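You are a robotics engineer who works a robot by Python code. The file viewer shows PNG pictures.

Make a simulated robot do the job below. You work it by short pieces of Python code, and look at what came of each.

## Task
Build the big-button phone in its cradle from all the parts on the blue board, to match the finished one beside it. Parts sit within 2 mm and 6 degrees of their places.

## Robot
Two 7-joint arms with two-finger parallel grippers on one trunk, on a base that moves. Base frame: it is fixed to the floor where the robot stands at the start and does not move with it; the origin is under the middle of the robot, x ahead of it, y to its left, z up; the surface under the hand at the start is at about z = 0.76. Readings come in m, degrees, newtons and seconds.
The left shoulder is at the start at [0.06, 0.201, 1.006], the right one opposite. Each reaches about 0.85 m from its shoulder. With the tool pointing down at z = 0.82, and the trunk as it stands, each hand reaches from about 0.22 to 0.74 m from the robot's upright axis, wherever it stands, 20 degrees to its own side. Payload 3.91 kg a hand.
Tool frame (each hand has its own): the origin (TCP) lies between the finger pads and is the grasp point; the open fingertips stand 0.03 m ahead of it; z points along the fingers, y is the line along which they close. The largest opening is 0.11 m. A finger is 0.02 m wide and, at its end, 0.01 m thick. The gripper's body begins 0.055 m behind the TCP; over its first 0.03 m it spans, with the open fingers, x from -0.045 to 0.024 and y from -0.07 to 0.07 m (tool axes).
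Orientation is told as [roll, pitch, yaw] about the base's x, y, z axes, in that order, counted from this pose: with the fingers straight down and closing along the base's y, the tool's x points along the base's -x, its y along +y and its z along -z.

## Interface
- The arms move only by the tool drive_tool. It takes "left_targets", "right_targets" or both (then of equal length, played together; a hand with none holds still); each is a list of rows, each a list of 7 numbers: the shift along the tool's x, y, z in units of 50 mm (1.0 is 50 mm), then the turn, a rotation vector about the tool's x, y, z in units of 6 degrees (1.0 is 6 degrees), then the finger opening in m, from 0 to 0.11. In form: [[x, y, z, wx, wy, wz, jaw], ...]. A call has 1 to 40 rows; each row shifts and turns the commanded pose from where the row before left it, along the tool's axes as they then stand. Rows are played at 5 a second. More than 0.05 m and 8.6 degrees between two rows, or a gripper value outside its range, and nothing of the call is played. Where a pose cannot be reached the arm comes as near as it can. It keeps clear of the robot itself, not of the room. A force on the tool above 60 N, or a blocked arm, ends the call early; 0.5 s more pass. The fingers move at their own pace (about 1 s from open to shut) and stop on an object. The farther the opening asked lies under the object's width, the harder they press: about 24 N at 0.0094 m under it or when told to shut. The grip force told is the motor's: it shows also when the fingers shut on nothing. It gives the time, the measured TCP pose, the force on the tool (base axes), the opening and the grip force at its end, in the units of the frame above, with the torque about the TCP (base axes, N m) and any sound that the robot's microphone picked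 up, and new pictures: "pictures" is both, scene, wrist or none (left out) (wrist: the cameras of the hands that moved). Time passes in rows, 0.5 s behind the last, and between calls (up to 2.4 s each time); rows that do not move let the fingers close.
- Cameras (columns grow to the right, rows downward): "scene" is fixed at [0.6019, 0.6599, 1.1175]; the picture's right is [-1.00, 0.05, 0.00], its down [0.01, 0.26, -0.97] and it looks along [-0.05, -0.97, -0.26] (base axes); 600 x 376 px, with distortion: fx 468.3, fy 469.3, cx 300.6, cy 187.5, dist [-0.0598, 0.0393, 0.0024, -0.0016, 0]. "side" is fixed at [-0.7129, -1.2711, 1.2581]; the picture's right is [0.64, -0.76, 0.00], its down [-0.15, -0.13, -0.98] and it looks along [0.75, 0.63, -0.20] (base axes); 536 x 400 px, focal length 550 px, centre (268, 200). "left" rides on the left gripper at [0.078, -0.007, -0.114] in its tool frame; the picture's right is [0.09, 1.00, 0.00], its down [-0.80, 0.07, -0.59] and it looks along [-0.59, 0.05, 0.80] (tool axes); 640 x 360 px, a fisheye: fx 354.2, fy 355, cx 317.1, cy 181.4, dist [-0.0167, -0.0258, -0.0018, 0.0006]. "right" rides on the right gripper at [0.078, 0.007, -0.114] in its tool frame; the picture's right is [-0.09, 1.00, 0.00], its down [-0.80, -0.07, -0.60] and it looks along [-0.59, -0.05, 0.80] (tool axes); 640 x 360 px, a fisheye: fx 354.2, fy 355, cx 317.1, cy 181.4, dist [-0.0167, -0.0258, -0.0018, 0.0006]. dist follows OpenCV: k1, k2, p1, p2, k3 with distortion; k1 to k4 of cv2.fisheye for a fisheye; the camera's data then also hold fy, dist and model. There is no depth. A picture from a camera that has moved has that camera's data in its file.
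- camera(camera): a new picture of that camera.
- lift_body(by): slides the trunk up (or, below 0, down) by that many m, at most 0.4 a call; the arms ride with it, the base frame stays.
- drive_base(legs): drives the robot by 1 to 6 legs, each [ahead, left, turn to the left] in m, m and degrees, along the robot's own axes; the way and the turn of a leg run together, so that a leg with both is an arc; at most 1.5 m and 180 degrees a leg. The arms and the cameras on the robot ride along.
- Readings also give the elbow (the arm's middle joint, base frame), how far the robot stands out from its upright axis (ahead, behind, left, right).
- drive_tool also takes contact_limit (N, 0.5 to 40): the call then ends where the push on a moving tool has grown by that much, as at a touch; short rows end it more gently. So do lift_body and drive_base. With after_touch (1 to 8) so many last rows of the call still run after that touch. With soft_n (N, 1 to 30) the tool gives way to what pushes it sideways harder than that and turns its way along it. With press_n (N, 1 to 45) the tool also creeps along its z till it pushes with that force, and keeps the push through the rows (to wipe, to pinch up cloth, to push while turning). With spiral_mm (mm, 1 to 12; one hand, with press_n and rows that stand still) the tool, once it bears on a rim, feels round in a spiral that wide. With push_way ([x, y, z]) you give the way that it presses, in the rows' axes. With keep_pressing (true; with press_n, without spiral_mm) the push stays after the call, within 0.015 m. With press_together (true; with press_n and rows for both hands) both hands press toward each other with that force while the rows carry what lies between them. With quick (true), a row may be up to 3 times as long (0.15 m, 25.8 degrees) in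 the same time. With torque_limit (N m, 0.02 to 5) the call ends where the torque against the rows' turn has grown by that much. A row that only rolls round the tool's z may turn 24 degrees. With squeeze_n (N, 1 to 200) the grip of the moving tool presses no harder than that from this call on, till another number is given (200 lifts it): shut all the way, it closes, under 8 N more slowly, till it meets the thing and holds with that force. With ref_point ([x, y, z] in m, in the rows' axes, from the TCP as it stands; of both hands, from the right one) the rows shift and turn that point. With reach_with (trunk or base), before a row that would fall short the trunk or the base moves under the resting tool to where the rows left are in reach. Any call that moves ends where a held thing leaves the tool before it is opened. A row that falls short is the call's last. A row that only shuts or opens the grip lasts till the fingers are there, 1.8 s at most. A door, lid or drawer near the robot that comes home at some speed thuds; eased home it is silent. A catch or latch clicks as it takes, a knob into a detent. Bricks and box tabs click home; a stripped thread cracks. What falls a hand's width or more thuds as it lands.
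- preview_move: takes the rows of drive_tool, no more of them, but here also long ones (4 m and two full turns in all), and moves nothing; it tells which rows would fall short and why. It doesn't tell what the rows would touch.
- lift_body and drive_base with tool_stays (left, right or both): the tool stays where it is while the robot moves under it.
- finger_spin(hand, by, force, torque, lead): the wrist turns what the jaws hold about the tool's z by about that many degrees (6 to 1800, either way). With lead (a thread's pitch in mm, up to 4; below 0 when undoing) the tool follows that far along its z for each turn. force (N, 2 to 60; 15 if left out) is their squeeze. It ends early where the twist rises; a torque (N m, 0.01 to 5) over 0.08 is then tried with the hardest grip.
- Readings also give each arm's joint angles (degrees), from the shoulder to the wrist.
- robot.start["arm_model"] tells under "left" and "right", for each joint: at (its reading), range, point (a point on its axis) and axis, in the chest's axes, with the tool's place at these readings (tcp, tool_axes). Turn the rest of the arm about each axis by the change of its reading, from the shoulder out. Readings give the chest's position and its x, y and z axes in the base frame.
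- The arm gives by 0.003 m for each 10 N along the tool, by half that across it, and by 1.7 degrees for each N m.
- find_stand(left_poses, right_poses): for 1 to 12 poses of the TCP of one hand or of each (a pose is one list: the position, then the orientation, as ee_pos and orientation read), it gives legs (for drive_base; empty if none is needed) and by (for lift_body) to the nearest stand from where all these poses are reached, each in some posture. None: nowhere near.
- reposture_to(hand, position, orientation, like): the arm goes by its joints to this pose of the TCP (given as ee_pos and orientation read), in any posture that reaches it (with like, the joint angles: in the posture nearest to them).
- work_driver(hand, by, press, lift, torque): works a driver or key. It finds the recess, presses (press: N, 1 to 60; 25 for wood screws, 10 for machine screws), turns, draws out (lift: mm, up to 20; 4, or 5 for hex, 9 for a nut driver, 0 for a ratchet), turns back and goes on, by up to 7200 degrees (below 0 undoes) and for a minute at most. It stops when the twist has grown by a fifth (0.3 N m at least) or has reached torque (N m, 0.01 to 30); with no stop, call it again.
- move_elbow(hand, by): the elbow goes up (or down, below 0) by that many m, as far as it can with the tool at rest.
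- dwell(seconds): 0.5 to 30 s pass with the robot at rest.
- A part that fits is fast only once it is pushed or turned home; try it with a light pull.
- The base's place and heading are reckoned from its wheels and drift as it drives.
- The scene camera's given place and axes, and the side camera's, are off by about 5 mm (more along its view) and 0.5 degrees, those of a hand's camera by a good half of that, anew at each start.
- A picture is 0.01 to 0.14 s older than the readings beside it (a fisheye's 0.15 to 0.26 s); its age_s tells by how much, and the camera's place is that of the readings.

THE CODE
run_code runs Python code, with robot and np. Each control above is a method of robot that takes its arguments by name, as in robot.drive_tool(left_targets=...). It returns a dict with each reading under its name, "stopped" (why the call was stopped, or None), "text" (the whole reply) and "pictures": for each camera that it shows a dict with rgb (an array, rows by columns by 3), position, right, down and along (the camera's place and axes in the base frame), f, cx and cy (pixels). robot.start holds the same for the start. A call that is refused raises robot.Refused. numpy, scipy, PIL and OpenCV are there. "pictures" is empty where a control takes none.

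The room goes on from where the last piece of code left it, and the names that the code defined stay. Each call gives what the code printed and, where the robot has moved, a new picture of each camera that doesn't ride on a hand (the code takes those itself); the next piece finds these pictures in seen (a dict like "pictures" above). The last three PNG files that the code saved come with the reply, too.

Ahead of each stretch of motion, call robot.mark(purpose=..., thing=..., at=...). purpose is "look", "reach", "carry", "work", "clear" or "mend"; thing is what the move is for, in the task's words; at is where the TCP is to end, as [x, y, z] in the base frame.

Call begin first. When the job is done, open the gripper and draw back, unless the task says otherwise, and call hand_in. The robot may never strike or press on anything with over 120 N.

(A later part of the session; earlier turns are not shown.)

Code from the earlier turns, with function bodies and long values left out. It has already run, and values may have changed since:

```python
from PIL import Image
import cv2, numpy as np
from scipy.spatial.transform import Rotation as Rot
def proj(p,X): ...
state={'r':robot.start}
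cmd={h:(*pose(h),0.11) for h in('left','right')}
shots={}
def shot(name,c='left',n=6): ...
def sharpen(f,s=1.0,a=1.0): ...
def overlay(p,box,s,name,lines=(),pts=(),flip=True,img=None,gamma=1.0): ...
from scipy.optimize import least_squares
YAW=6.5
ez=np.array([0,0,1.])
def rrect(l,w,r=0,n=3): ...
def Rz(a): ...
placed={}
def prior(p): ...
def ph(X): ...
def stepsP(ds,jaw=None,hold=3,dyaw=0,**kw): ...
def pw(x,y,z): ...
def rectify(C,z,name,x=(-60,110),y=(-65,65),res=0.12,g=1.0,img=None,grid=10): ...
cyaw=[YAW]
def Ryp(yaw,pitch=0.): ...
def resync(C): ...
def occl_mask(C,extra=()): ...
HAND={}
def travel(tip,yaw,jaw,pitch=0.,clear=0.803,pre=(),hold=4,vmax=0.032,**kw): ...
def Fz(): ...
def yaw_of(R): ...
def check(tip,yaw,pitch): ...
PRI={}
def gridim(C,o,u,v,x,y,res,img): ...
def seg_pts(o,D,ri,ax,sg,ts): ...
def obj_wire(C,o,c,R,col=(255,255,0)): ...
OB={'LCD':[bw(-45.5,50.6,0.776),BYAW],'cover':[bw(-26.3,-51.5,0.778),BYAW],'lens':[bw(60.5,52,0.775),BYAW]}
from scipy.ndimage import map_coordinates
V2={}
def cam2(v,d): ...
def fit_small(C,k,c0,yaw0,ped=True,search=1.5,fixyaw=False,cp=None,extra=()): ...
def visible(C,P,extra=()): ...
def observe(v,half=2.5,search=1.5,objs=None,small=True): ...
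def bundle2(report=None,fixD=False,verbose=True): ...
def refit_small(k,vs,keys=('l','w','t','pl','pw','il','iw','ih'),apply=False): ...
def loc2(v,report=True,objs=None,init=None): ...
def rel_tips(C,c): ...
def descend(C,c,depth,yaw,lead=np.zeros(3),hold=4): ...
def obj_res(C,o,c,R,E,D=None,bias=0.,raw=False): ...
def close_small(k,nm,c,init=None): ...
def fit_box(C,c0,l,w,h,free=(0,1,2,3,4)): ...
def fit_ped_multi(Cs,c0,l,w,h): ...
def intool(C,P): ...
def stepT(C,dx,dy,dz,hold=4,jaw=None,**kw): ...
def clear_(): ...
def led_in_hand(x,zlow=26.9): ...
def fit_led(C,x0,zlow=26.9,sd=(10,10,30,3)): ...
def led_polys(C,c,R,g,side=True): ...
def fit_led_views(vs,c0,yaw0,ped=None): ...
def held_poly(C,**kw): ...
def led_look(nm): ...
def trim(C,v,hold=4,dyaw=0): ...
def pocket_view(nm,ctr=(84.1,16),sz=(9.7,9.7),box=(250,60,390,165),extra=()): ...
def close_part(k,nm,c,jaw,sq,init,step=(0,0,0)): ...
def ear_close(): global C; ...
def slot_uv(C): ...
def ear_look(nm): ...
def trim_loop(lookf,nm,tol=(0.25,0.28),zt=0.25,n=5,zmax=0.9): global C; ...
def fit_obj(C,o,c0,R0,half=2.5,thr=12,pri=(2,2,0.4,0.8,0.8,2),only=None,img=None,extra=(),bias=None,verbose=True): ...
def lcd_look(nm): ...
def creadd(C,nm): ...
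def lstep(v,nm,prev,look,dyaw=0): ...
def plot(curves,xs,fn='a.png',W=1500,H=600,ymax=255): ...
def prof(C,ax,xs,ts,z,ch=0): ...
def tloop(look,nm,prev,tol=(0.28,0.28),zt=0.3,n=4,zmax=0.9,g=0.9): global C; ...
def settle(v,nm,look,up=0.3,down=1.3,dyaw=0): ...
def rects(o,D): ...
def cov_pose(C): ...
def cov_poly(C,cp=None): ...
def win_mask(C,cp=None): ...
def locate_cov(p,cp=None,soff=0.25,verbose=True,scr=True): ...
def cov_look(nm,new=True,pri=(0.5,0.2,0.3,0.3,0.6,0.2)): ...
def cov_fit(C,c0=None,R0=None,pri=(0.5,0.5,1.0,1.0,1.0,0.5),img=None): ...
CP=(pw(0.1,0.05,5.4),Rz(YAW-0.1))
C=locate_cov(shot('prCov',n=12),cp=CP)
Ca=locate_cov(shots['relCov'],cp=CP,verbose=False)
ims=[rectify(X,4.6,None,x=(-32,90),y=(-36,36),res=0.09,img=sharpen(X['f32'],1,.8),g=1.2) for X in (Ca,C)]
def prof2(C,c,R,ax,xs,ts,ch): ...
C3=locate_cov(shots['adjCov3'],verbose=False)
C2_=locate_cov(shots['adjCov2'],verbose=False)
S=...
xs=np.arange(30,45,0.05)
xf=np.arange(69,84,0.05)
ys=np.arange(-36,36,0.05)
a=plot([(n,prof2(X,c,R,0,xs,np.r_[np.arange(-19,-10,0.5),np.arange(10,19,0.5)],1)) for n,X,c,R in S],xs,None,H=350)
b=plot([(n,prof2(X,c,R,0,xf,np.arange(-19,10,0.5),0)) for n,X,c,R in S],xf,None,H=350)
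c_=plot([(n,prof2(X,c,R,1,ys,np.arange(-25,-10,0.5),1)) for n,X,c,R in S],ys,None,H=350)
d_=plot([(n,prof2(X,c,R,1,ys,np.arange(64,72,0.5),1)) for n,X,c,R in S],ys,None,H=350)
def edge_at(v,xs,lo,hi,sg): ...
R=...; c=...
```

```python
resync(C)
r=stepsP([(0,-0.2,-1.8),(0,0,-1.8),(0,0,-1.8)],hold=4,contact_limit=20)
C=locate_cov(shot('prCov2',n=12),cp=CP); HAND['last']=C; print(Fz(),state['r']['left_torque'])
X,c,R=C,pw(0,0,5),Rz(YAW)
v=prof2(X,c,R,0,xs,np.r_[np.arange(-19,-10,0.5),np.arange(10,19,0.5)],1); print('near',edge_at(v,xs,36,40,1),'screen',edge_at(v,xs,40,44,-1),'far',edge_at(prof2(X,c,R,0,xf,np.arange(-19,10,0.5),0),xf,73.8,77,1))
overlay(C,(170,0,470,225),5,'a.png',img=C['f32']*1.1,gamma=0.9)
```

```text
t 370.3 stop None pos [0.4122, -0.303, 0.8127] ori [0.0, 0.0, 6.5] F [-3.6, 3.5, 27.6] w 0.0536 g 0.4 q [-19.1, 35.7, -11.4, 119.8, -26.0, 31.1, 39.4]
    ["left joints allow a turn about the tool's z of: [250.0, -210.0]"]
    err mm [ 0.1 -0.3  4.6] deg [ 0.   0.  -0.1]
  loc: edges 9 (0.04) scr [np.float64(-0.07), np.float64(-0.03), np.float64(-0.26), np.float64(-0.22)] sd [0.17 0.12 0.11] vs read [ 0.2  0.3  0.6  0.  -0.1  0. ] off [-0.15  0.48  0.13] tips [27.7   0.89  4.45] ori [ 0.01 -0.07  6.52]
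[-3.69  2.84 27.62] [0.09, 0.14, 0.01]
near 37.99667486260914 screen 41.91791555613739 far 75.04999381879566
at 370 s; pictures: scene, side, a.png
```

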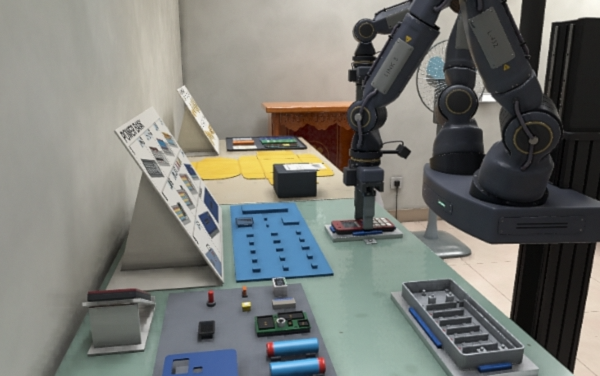

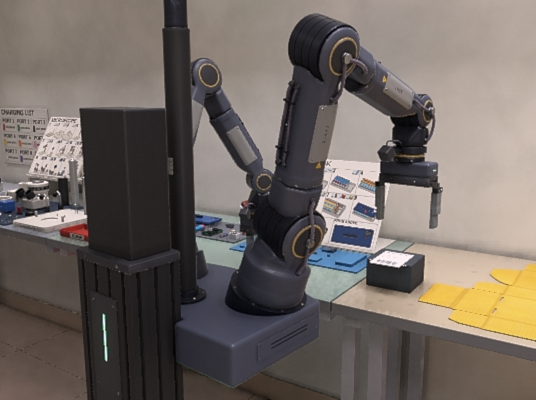

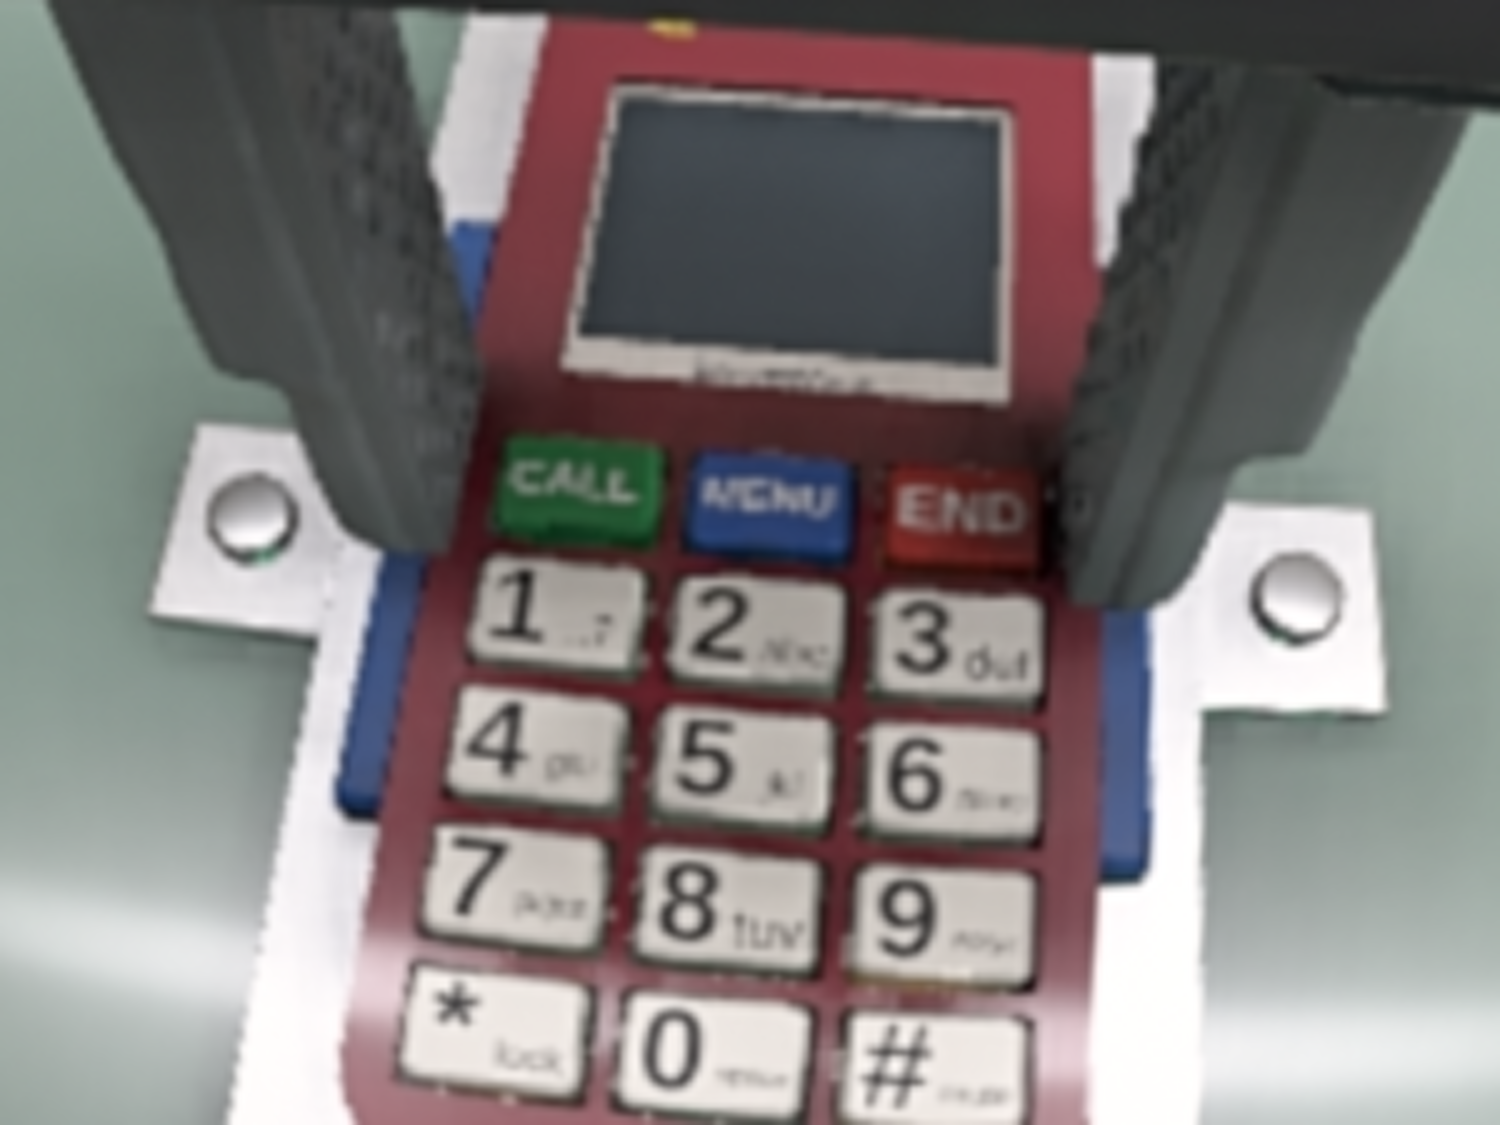

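```python
placed['cover']=1
cl=OB['lens'][0].copy(); print(check(cl+ez*0.0075,6.6,0))
robot.mark(purpose='reach',thing='lens',at=list(cl+ez*0.028))
resync(C)
p,Q,j=cmd['left']; cmd['left']=(p-ez*0.0098,Q,j)   # the aim lies that far under the pressed tips
travel(cl+ez*0.0080,6.6,0.056,clear=0.803,pre=[(0,0,6,0.0535),(0,0,9,0.0535)])
q=shot('preLens',n=12); print(Fz())
Image.fromarray(cv2.resize(q['rgb'][::-1,::-1],None,fx=2.5,fy=2.5,interpolation=cv2.INTER_CUBIC)).save('b.png')
overlay(q,(220,40,420,180),8,'a.png',img=q['f32']*1.4,gamma=0.8)
```

```text
every row is in reach
t 374.2 stop None pos [0.6742, -0.3621, 0.8139] ori [0.1, 0.0, 6.4] F [-1.3, -0.2, 0.6] w 0.0566 g 0.0 q [-12.5, 69.4, -4.5, 48.0, -16.8, 67.3, 24.7]
    ["left joints allow a turn about the tool's z of: [210.0, -160.0]"]
    err mm [ 0.5 -1.8  0.3] deg [ 0.1   0.01 -0.2 ]
[-0.02 -0.13  0.04]
at 374 s; pictures: scene, side, b.png, a.png
```

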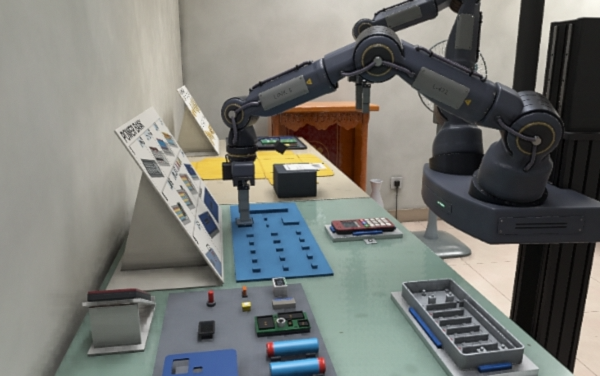

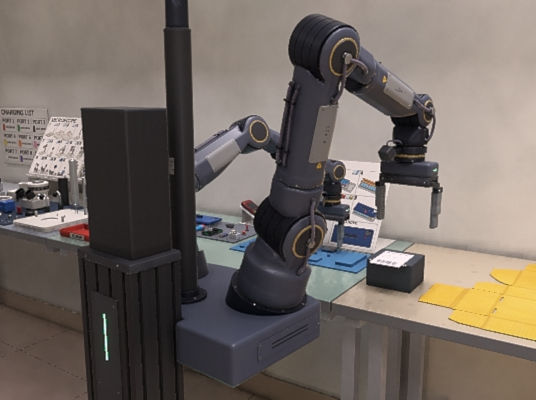

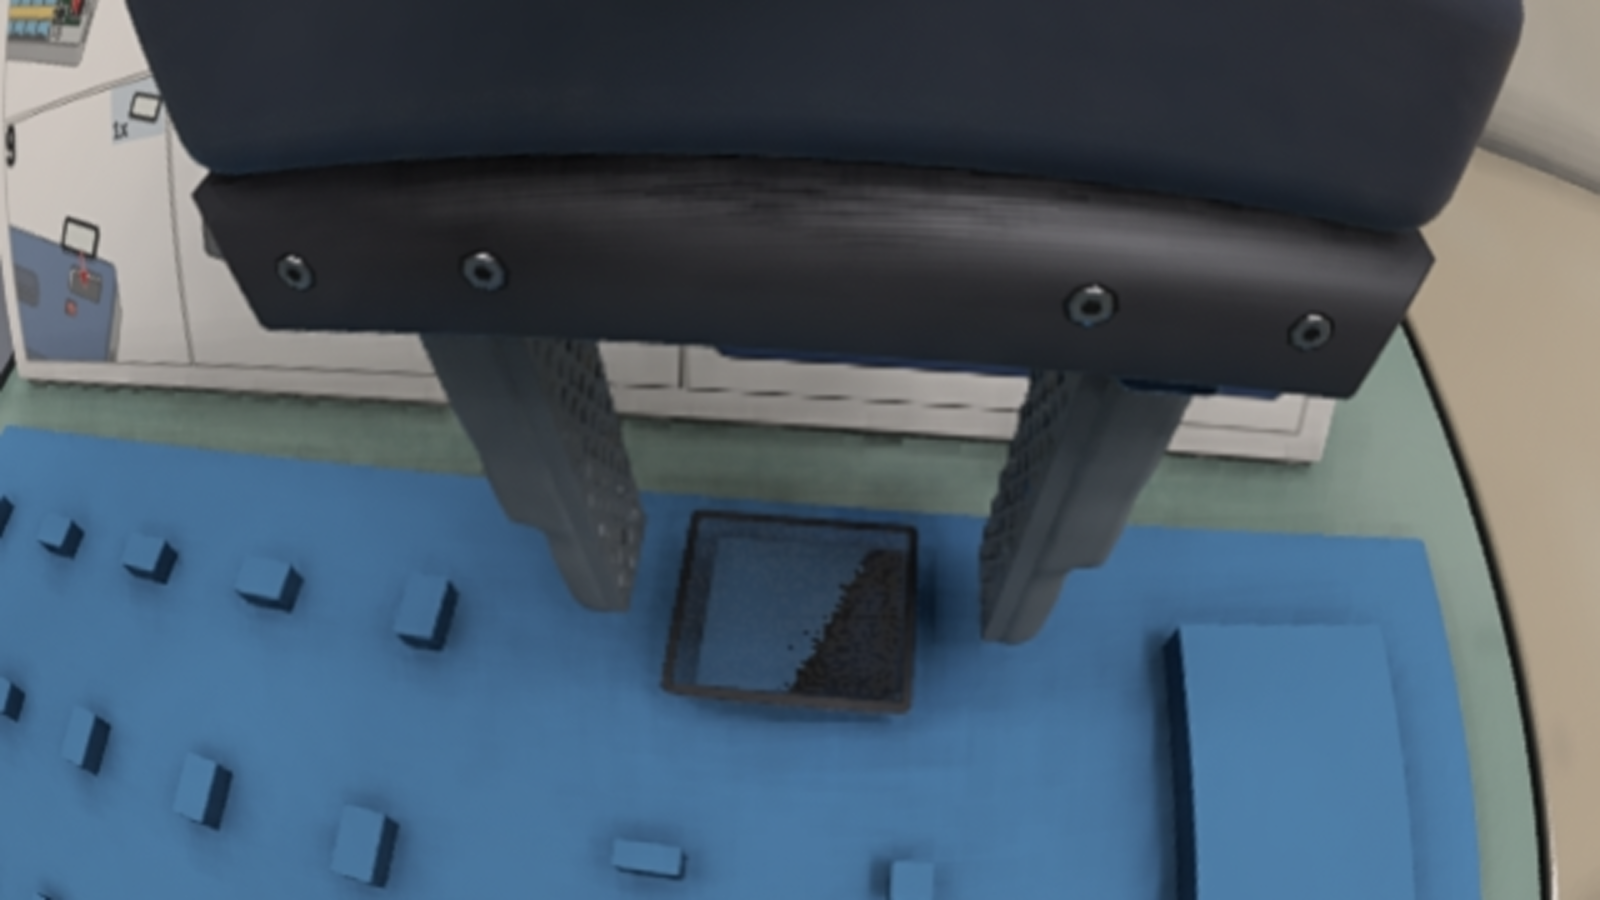

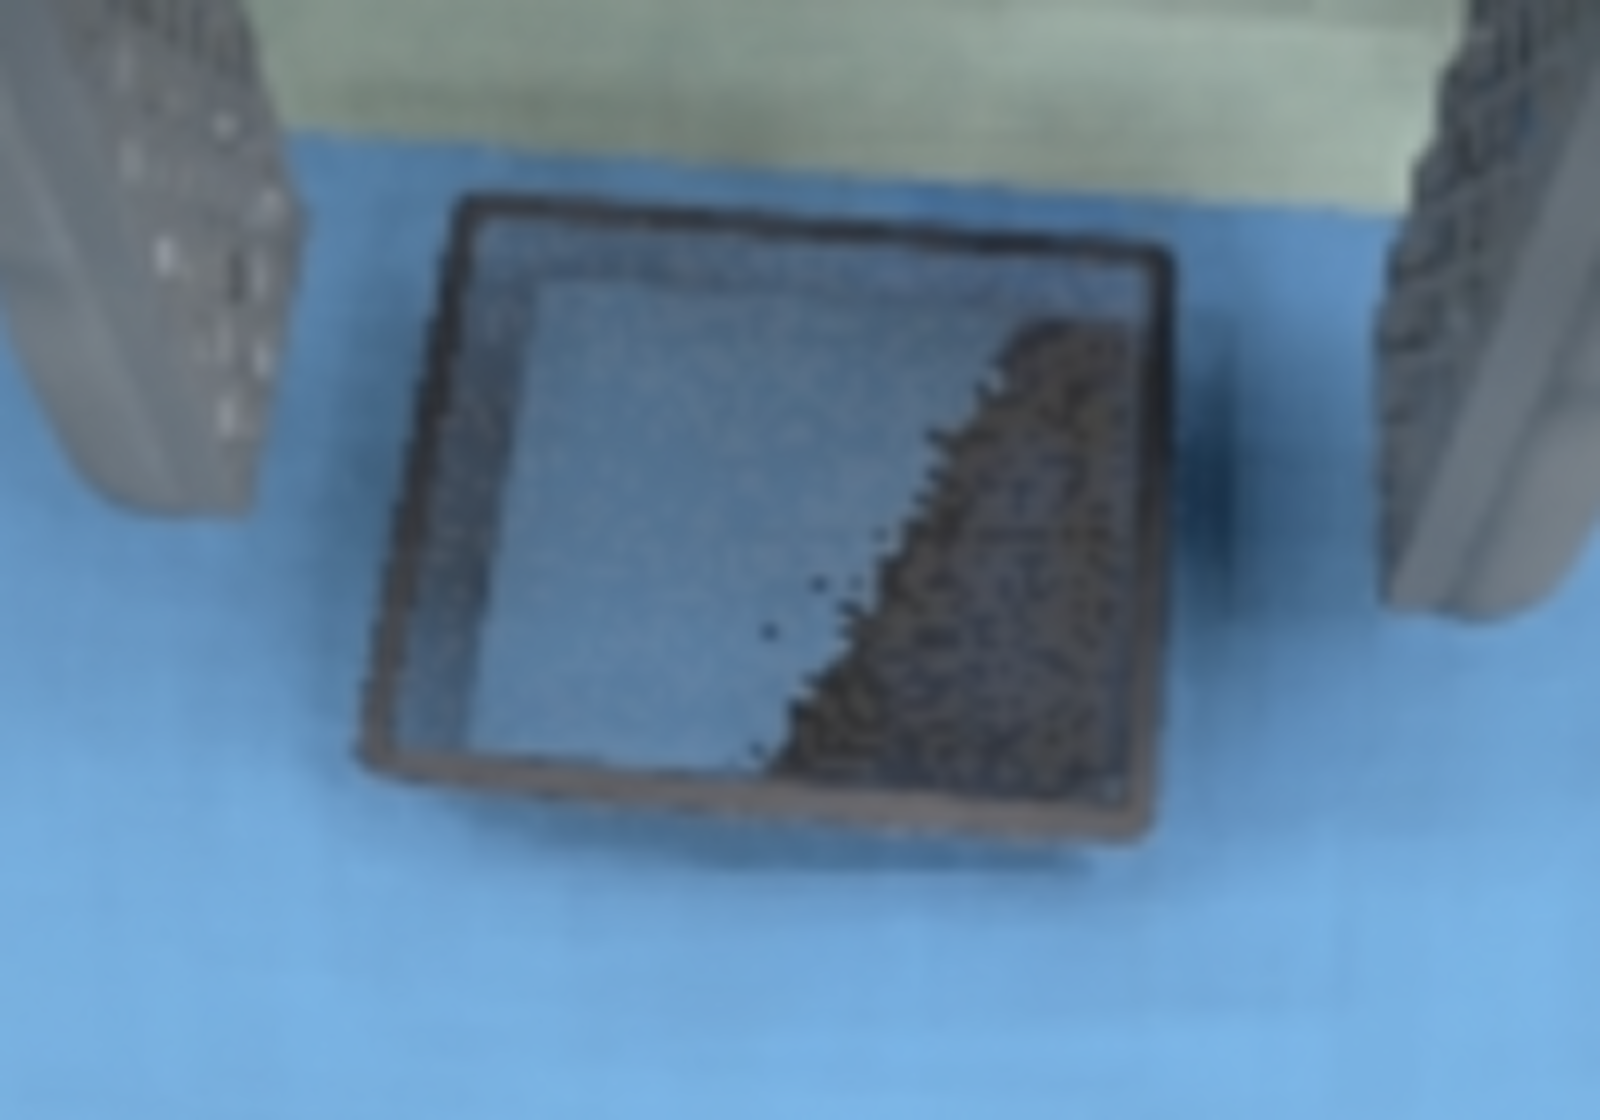

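```python
Rl=Rz(OB['lens'][1]); ims=[]; vs=[]
for v in V2:
    if v not in shots: continue
    Cx=cam2(v,V2[v]); P=cl+np.c_[rrect(39.3,45.3),np.zeros(4)]@Rl.T*1e-3; uv=proj(Cx,P); m=occl_mask(Cx)
    vis=sum(1 for a in uv if 3<a[0]<636 and 3<a[1]<356 and not m[int(a[1]),int(a[0])])
    d=Cx['position']-cl
    if vis>=3: vs.append(v); print(v,vis,'cam rel',(d@Rl*1e3).round(0),'el %.0f'%np.degrees(np.arctan2(d[2],np.hypot(*d[:2]))))
PRI['preLens']=prior(shots['preLens']); V2['preLens']=np.r_[0.2,-0.8,0.7,0,0,0]
sel=vs[::max(1,len(vs)//7)][:7]+['preLens']
for v in sel:
    Cx=cam2(v,V2[v]); im=gridim(Cx,cl,Rl[:,0],Rl[:,1],(-28,28),(-30,30),0.15,255*(np.clip(sharpen(Cx['f32'],1,.6)*1.5,0,255)/255)**0.8)[:373,:400].copy()
    o=rrect(39.3,45.3); cv2.polylines(im,[np.round(np.c_[(30-o[:,1])/.15,(28-o[:,0])/.15]).astype(np.int32)],True,(255,255,0),1); cv2.putText(im,v,(100,365),0,0.6,(255,255,255),1); ims.append(im)
while len(ims)%4: ims.append(ims[0]*0)
Image.fromarray(np.vstack([np.hstack(ims[i:i+4]) for i in range(0,len(ims),4)])).save('a.png')
```

```text
pre7 4 cam rel [  3. 127. 177.] el 54
cl7 4 cam rel [  8. 127. 167.] el 53
pre5 3 cam rel [-83. 156. 176.] el 45
preEND 4 cam rel [-78. 159. 156.] el 41
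preLED 3 cam rel [-46. -99. 152.] el 54
preLED2 3 cam rel [-44. -99. 141.] el 53
preLED3 3 cam rel [-45. -99. 143.] el 53
clLED 4 cam rel [ -45. -100.  144.] el 53
preLED4 3 cam rel [-45. -99. 145.] el 53
preLED5 3 cam rel [-44. -99. 142.] el 53
clLED2 3 cam rel [-44. -99. 144.] el 53
preLED6 3 cam rel [-41. -98. 146.] el 54
preLED7 3 cam rel [ -56. -101.  146.] el 52
preLED8 3 cam rel [ -9. -64. 148.] el 66
preLED9 3 cam rel [ -8. -66. 147.] el 66
preLED10 3 cam rel [ -8. -66. 137.] el 64
preLED11 3 cam rel [ -6. -63. 133.] el 65
preLED12 3 cam rel [ -6. -62. 134.] el 65
clLED3 3 cam rel [ -7. -64. 134.] el 64
clLED4 3 cam rel [ -6. -62. 135.] el 65
preEar 4 cam rel [-43. -54. 150.] el 65
preEar2 4 cam rel [-43. -53. 142.] el 64
preEar3 4 cam rel [-43. -53. 142.] el 64
clEar 4 cam rel [-44. -52. 142.] el 64
at 374 s; pictures: a.png
```

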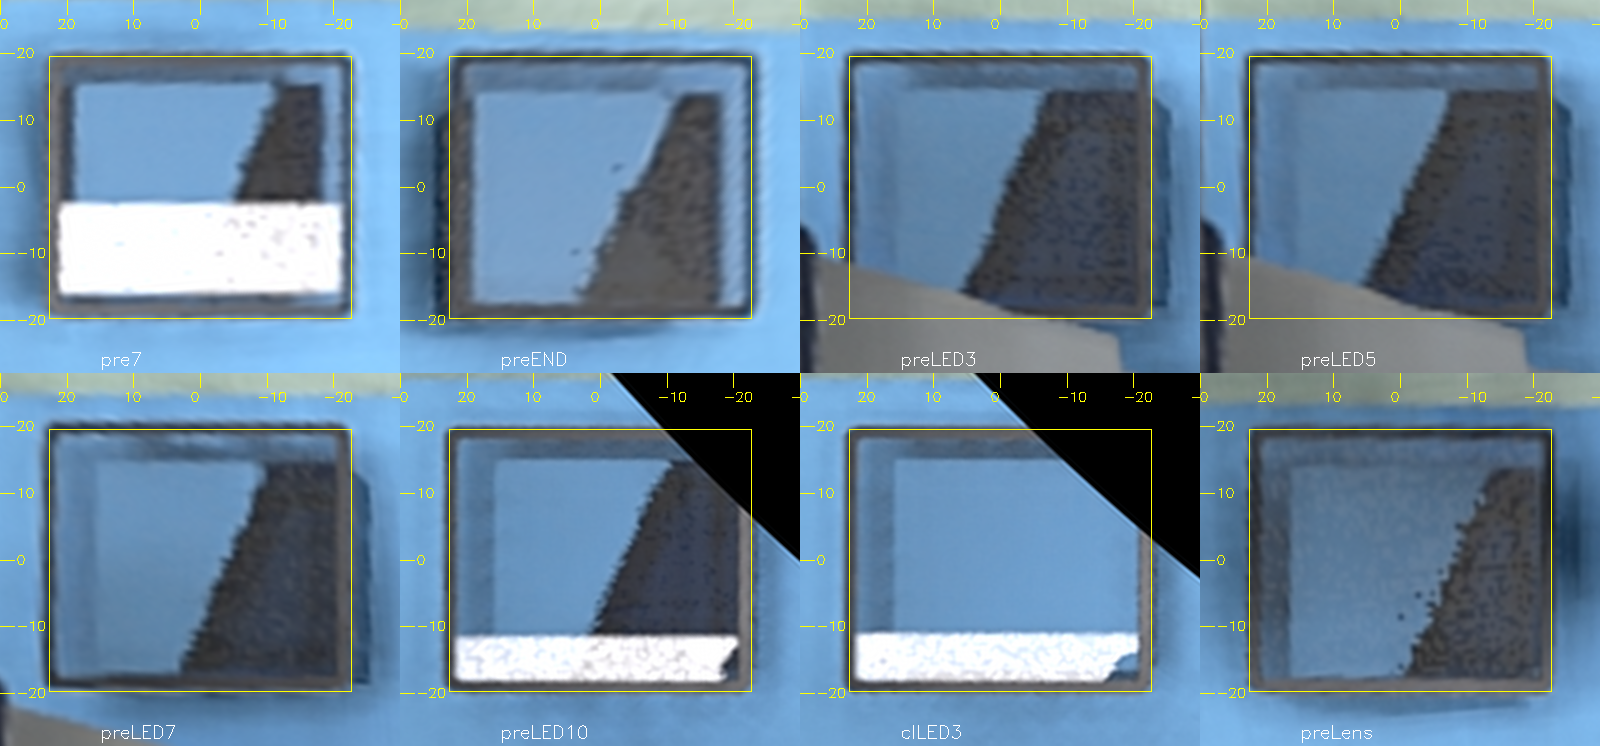

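```python
def lens_pts(ax,sg,ts,L,cam_l):
    # L: l,w,t ; the silhouette is the lower edge where the camera sees that side
    h=(L[0],L[1])[ax]/2; P=np.zeros((len(ts),3)); P[:,ax]=sg*h; P[:,1-ax]=ts
    if cam_l[ax]*sg>h: P[:,2]=-L[2]
    return P
def lens_edges(C,c,R,L,half=2.5,ch=2,thr=14,extra=()):
    m=cv2.dilate(occl_mask(C,extra),np.ones((7,7),np.uint8)); g=C['f32'][...,ch]; s=np.arange(-half,half+.01,.125); out=[]; W=lambda P:c+P@R.T*1e-3; cam_l=(C['position']-c)@R*1e3
    for ax in(0,1):
        h=(L[1],L[0])[ax]/2-2.5; ts=np.linspace(-h,h,int(2*h/1.0)+1)
        for sg in(1,-1):
            P=lens_pts(ax,sg,ts,L,cam_l); uv=proj(C,W(P)); Q=P.copy(); Q[:,1-ax]+=1; tg=proj(C,W(Q))-uv; tg/=np.linalg.norm(tg,axis=1)[:,None]
            Q=P.copy(); Q[:,ax]+=sg; ou=proj(C,W(Q))-uv; nr=np.c_[-tg[:,1],tg[:,0]]; nr*=np.sign((nr*ou).sum(1))[:,None]; T,U,N=[],[],[]
            for t,a,n_ in zip(ts,uv,nr):
                if not(6<a[0]<633 and 5<a[1]<354) or m[int(a[1]),int(a[0])]: continue
                q=a+s[:,None]*n_; v=map_coordinates(g,[q[:,1],q[:,0]],order=1); v=np.convolve(np.pad(v,4,'edge'),np.ones(9)/9,'valid'); d=np.gradient(v)*8; i=d.argmax()
                if d[i]<thr or i<3 or i>len(s)-4: continue
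                w_=np.maximum(d-0.5*d[i],0)*(np.abs(s-s[i])<1.3); T.append(t);U.append(a+n_*(w_@s)/w_.sum());N.append(n_)
            if len(T)>=6: out.append((ax,sg,np.array(T),np.array(U),np.array(N)))
    return out
def lens_res(C,c,R,L,E,bias=0.):
    cam_l=(C['position']-c)@R*1e3
    return [((U-proj(C,c+lens_pts(ax,sg,T,L,cam_l)@R.T*1e-3))*N).sum(1)-bias for ax,sg,T,U,N in E]
LV=['pre7','cl7','pre5','preEND','preLED','preLED3','clLED','preLED6','preLED7','preLED8','preLED10','clLED3','preEar','preEar2','clEar']
def lens_bundle(new,x0=None,verbose=True):
    x=np.r_[0,0,0.6,0,39.5,45.5,1.1,0] if x0 is None else x0[:8]; x=np.r_[x,np.concatenate([V2[v] for v in new])]
    def un(x):
        cams={v:cam2(v,V2[v]) for v in LV}; cams.update({v:cam2(v,x[8+6*i:14+6*i]) for i,v in enumerate(new)})
        return cl+Rl@x[:3]*1e-3,Rl@Rz(x[3]),x[4:7],x[7],cams
    for half in(3,2,2):
        c,R,L,b,cams=un(x); E={v:lens_edges(cams[v],c,R,L,half) for v in cams}
        for v in cams:   # drop sides that lie against the stand's dark flank
            cm=(cams[v]['position']-c)@R*1e3
            E[v]=[e for e in E[v] if not (cm[e[0]]*e[1]>70 and v not in new and v not in('pre7','cl7'))]
        def f(x):
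            c,R,L,b,cams=un(x); out=[]
            for v in cams:
                for r in lens_res(cams[v],c,R,L,E[v],b): out.append(r/np.sqrt(0.3**2+len(r)*(0.12 if v in new else 0.3)**2))
            for i,v in enumerate(new): d=x[8+6*i:14+6*i]; out+= [(d[:3]-[0.2,-0.8,0.9])/0.55,d[3:]/0.08]
            return np.concatenate(out+[[x[7]/0.3,(x[6]-1.1)/0.5]])
        s=least_squares(f,x,loss='soft_l1'); x=s.x
    sd=np.sqrt(np.diag(np.linalg.inv(s.jac.T@s.jac))); c,R,L,b,cams=un(x)
    for i,v in enumerate(new): V2[v]=x[8+6*i:14+6*i].copy()
    if verbose:
        print('lens',x[:8].round(2),'sd',sd[:8].round(2),'top z',(c[2]*1e3).round(2))
        for i,v in enumerate(new): print(v,V2[v].round(2),'sd',sd[8+6*i:11+6*i].round(2),[(e[0],e[1],round(r.mean(),2)) for e,r in zip(E[v],lens_res(cams[v],c,R,L,E[v],b))],'rel tips',rel_tips(cams[v],c).round(2),'yaw',yaw_of(cams[v]['tcp'][1]).round(2))
    return x,c,R,L,cams,E
xL,cLn,RLn,LL,cams,EL=lens_bundle(['preLens'])
for v in LV: print(v,[(e[0],e[1],round(r.mean(),2)) for e,r in zip(EL[v],lens_res(cams[v],cLn,RLn,LL,EL[v],xL[7]))])
```

```text
lens [ 0.11  0.14  0.72 -0.11 39.81 45.94  0.95 -0.03] sd [0.04 0.05 0.14 0.11 0.22 0.22 0.27 0.23] top z 776.32
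preLens [ 0.35 -0.5   1.   -0.   -0.01  0.03] sd [0.16 0.09 0.28] [(0, 1, np.float64(-0.01)), (0, -1, np.float64(0.0)), (1, 1, np.float64(-0.0)), (1, -1, np.float64(0.0))] rel tips [-1.11  2.23 -8.48] yaw 6.46
pre7 [(0, 1, np.float64(0.25)), (0, -1, np.float64(-0.16)), (1, -1, np.float64(-0.3))]
cl7 [(0, 1, np.float64(0.22)), (0, -1, np.float64(-0.16)), (1, 1, np.float64(0.08)), (1, -1, np.float64(-0.21))]
pre5 [(1, -1, np.float64(0.18))]
preEND [(0, 1, np.float64(-0.04)), (1, -1, np.float64(0.16))]
preLED [(0, 1, np.float64(-0.04)), (1, 1, np.float64(0.04))]
preLED3 [(0, 1, np.float64(-0.05)), (1, 1, np.float64(0.08))]
clLED [(0, 1, np.float64(0.11)), (0, -1, np.float64(-0.35)), (1, 1, np.float64(0.06))]
preLED6 [(0, 1, np.float64(0.08)), (1, 1, np.float64(0.04))]
preLED7 [(0, 1, np.float64(0.48)), (0, -1, np.float64(-0.64)), (1, 1, np.float64(0.13))]
preLED8 [(0, 1, np.float64(-0.24)), (0, -1, np.float64(0.38)), (1, 1, np.float64(-0.1)), (1, -1, np.float64(0.8))]
preLED10 [(0, 1, np.float64(-0.19)), (0, -1, np.float64(0.35)), (1, 1, np.float64(-0.14)), (1, -1, np.float64(1.28))]
clLED3 [(0, 1, np.float64(-0.05)), (0, -1, np.float64(0.33)), (1, 1, np.float64(-0.21))]
preEar [(0, 1, np.float64(-0.04)), (0, -1, np.float64(-0.04)), (1, 1, np.float64(0.01)), (1, -1, np.float64(-0.28))]
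preEar2 [(0, 1, np.float64(-0.09)), (0, -1, np.float64(-0.11)), (1, 1, np.float64(0.02)), (1, -1, np.float64(-0.35))]
clEar [(0, 1, np.float64(-0.21)), (0, -1, np.float64(0.03)), (1, 1, np.float64(0.13)), (1, -1, np.float64(-0.5))]
at 374 s; pictures: none, as the robot has not moved
```

```python
C=cams['preLens']; resync(C)
stepsP([(-0.9,1.95,-6.5),(0,0,-3.9)],hold=4,quiet=True)
shot('preLens2',n=12); PRI['preLens2']=prior(shots['preLens2']); V2['preLens2']=V2['preLens'].copy()
xL,cLn,RLn,LL,cams,EL=lens_bundle(['preLens','preLens2'],xL); C=cams['preLens2']; print(Fz())
def lens_wire(C,c,R,col=(255,255,0)):
    o=rrect(LL[0],LL[1]); o=np.vstack([np.linspace(a,b,8) for a,b in zip(o,np.roll(o,-1,0))]); return [(proj(C,c+np.c_[o,np.zeros(len(o))]@R.T*1e-3),col)]
overlay(C,(220,40,420,180),8,'a.png',lens_wire(C,cLn,RLn),img=C['f32']*1.4,gamma=0.8)
```

```text
lens [ 0.11  0.15  0.75 -0.21 39.78 45.89  1.03 -0.03] sd [0.04 0.05 0.14 0.1  0.21 0.21 0.23 0.23] top z 776.35
preLens [ 0.37 -0.49  0.96  0.   -0.01  0.01] sd [0.16 0.09 0.27] [(0, 1, np.float64(-0.02)), (0, -1, np.float64(-0.02)), (1, 1, np.float64(0.01)), (1, -1, np.float64(0.02))] rel tips [-1.13  2.23 -8.41] yaw 6.44
preLens2 [-0.01 -1.07  0.87 -0.01  0.01  0.08] sd [0.15 0.09 0.26] [(0, 1, np.float64(0.02)), (0, -1, np.float64(0.01)), (1, 1, np.float64(-0.03)), (1, -1, np.float64(-0.01))] rel tips [-0.25  0.71  2.01] yaw 6.51
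[ 0.   -0.01  0.09]
at 376 s; pictures: scene, side, a.png
```

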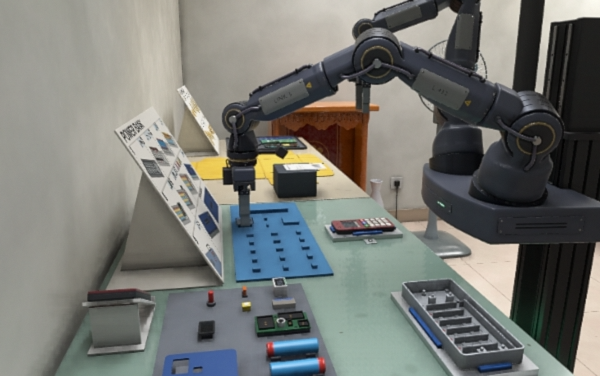

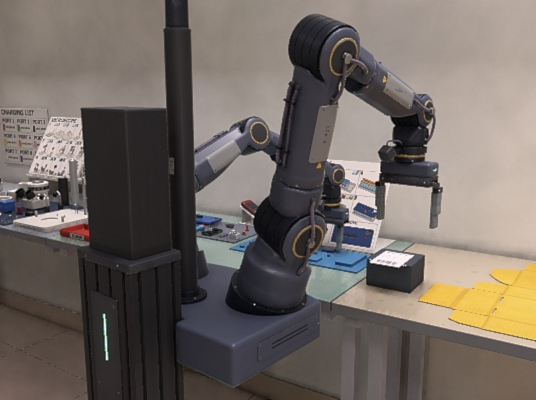

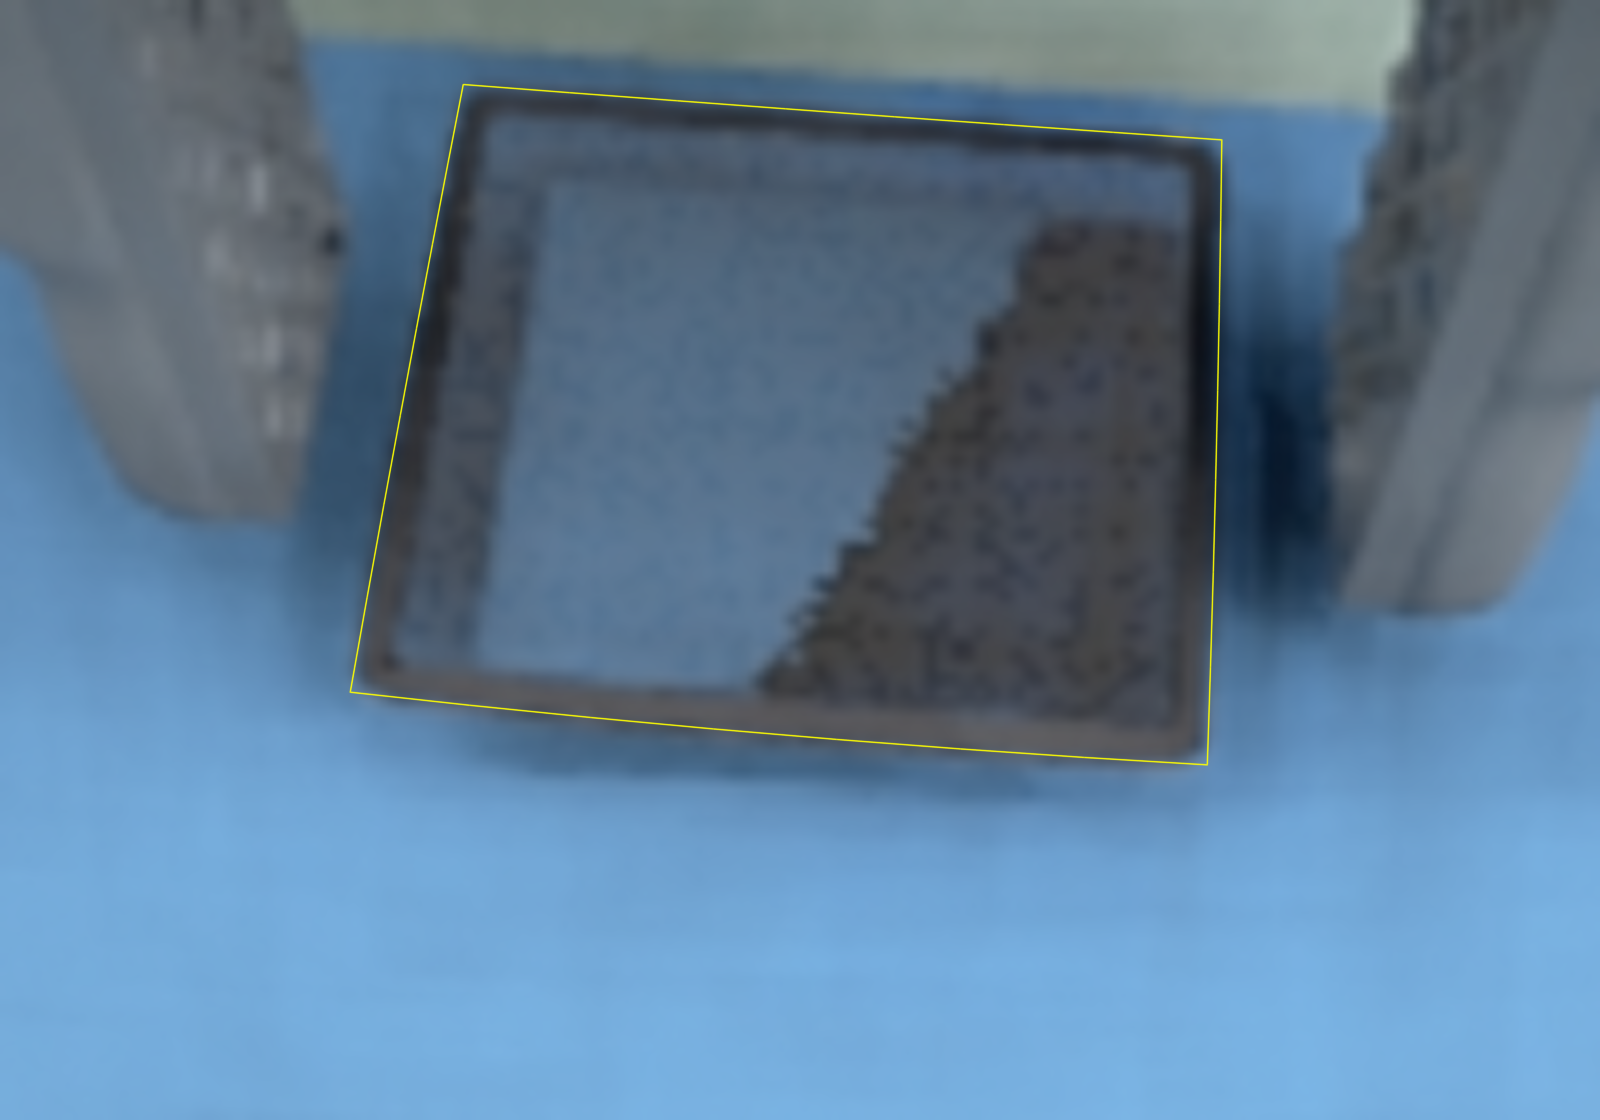

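```python
resync(C); stepsP([(-0.15,0.5,-0.2,0.056),(0,0,0,0.043),(0,0,0,0.043)],hold=3,squeeze_n=8)
q=shot('clLens',n=12); PRI['clLens']=prior(q); V2['clLens']=np.r_[0.2,-0.8,0.9,0,0,0]; C=cam2('clLens',V2['clLens'])
def lens_fit(C,c0,R0,pri=(1,1,1,0.5,0.5,1),ch=2,thr=10,verbose=True):
    x=np.zeros(6); P=lambda x:(c0+R0@x[:3]*1e-3,R0@Rot.from_rotvec(x[3:],degrees=True).as_matrix())
    for h in(3,2,2):
        E=lens_edges(C,*P(x),LL,h,ch=ch,thr=thr)
        f=lambda x:np.concatenate([r/np.sqrt(0.3**2+len(r)*0.12**2) for r in lens_res(C,*P(x),LL,E,xL[7])]+[x/np.array(pri)])
        s=least_squares(f,x,loss='soft_l1'); x=s.x
    if verbose: print('  lens fit',x.round(2),'sd',np.sqrt(np.diag(np.linalg.inv(s.jac.T@s.jac))).round(2),[(e[0],e[1],len(r),round(r.mean(),2)) for e,r in zip(E,lens_res(C,*P(x),LL,E,xL[7]))])
    return P(x)
c1,R1=lens_fit(C,cLn,RLn); print('in tool',intool(C,c1).round(2),'before',intool(cams['preLens2'],cLn).round(2),Fz())
overlay(C,(220,40,420,180),8,'a.png',lens_wire(C,c1,R1),img=C['f32']*1.4,gamma=0.8)
```

```text
t 378.0 stop None pos [0.6742, -0.3589, 0.8028] ori [-0.1, 0.1, 6.4] F [0.2, 0.1, 0.2] w 0.0454 g 7.4 q [-11.9, 70.1, -4.5, 48.5, -16.8, 66.2, 24.5]
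    ["left joints allow a turn about the tool's z of: [210.0, -160.0]"]
    err mm [ 0.3  1.4 -1.3] deg [-0.11  0.09 -0.2 ]
  lens fit [ 0.04  0.26  0.91  0.01  0.12 -0.08] sd [0.16 0.07 0.31 0.39 0.3  0.2 ] [(0, 1, 41, np.float64(-0.01)), (0, -1, 26, np.float64(-0.01)), (1, 1, 11, np.float64(0.03)), (1, -1, 6, np.float64(0.04))]
in tool [[ 0.28 -0.11 27.32]] before [[ 0.25  0.71 27.99]] [ 0.01  0.18 -0.15]
at 378 s; pictures: scene, side, a.png
```

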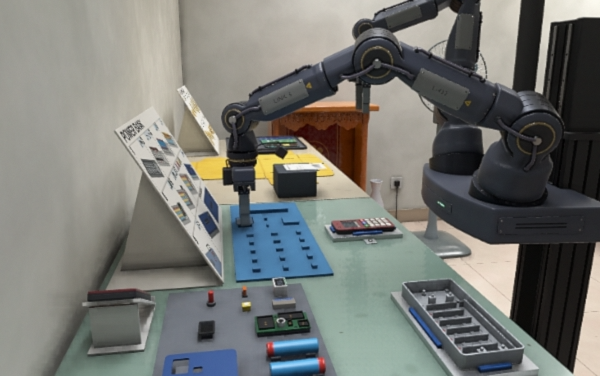

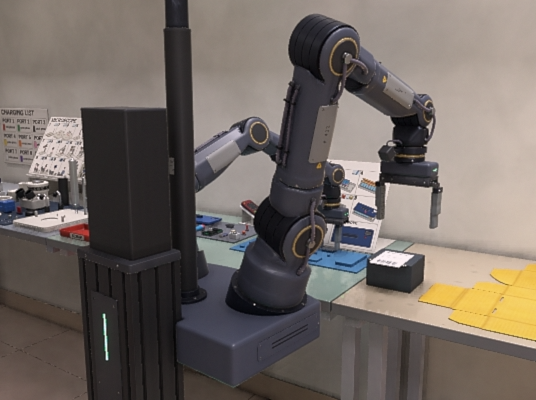

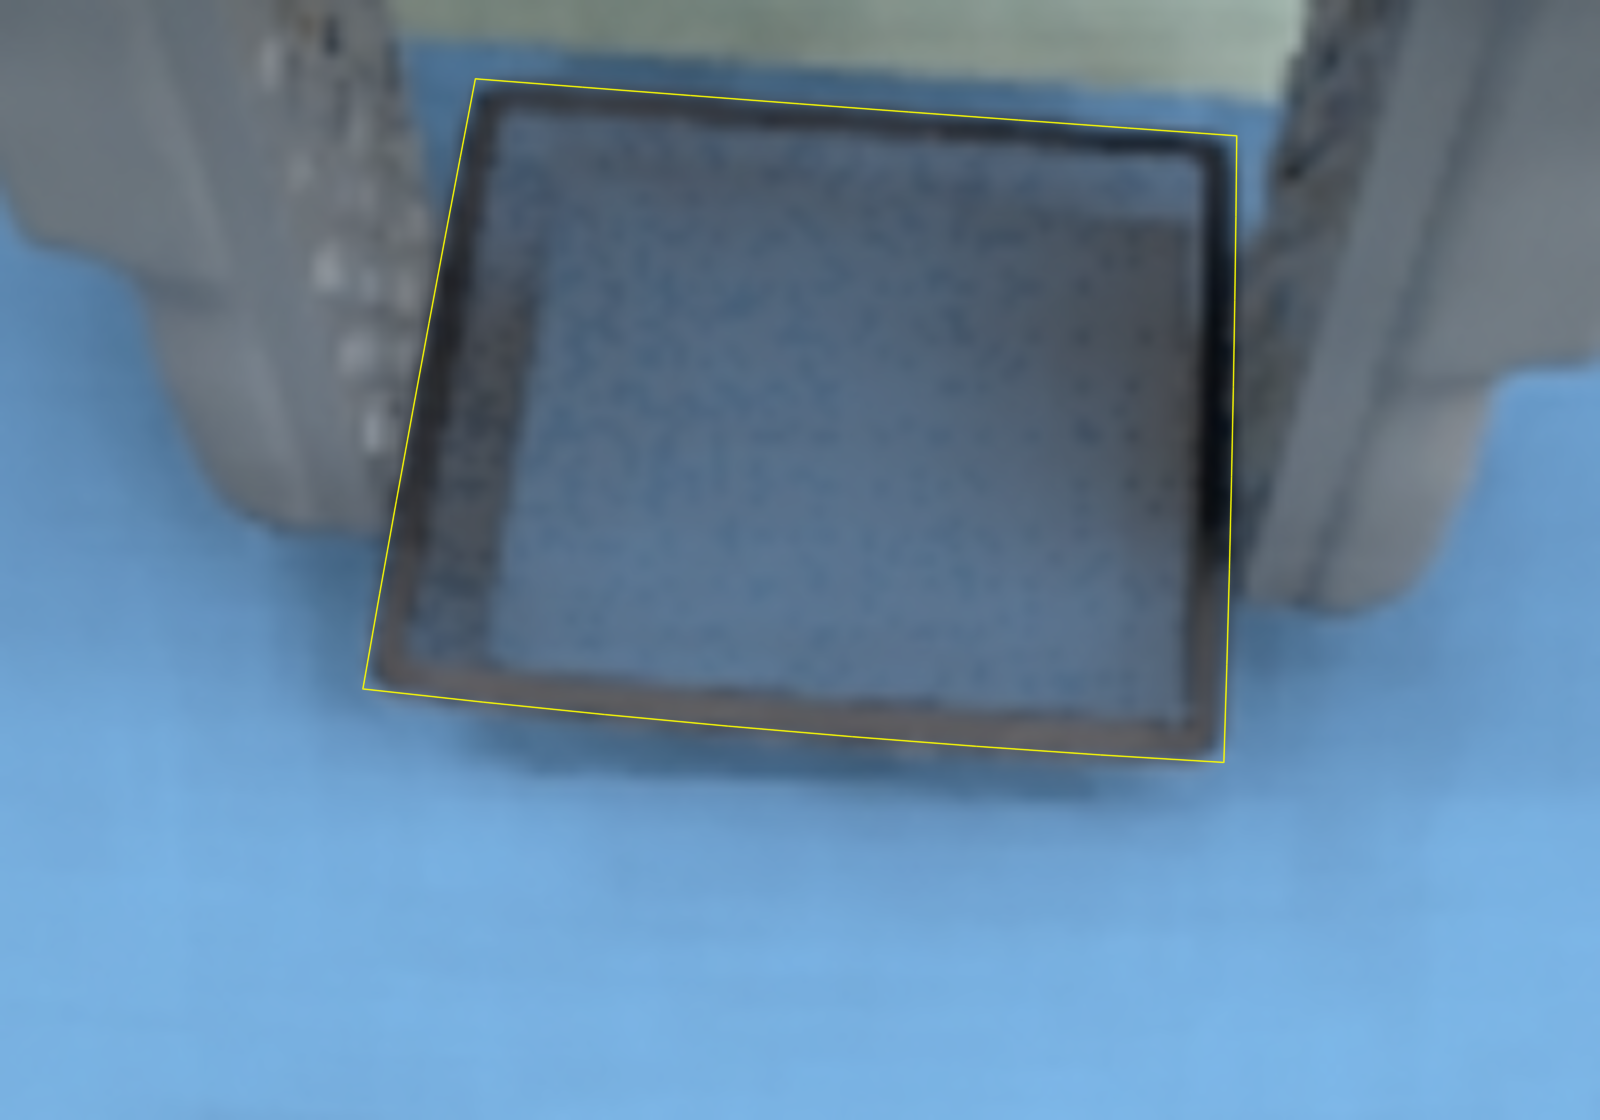

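```python
t,R=C['tcp']; HAND.update(k='lens',c=R.T@(c1-t),R=R.T@R1,box=(21,24,1)); print(HAND['c']*1e3,Rot.from_matrix(HAND['R']@Ryp(0,0).T).as_rotvec(degrees=True))
WT=np.array([56.4,0.0]); CZ=5.1
robot.mark(purpose='carry',thing='lens',at=list(pw(*WT,CZ+30)))
resync(C)
travel(pw(WT[0]-0.3,-1.3,11.0),YAW,0.043,clear=0.802,pre=[(0,0,3,0.043)],vmax=0.03)
q=shot('hovLens',n=12)
overlay(q,(170,0,470,225),5,'a.png',img=q['f32']*1.1,gamma=0.9)
```

```text
[ 0.2795 -0.113  27.323 ] [-0.1329 -0.0109  0.0775]
t 381.5 stop None pos [0.4379, -0.2994, 0.8175] ori [-0.1, 0.1, 6.4] F [-0.4, -0.1, 0.1] w 0.0454 g 7.1 q [-16.7, 36.5, -9.9, 114.8, -24.6, 34.8, 36.4]
    ["left joints allow a turn about the tool's z of: [240.0, -210.0]"]
    err mm [-2.6  2.1 -2.4] deg [-0.11  0.09 -0.1 ]
at 382 s; pictures: scene, side, a.png
```

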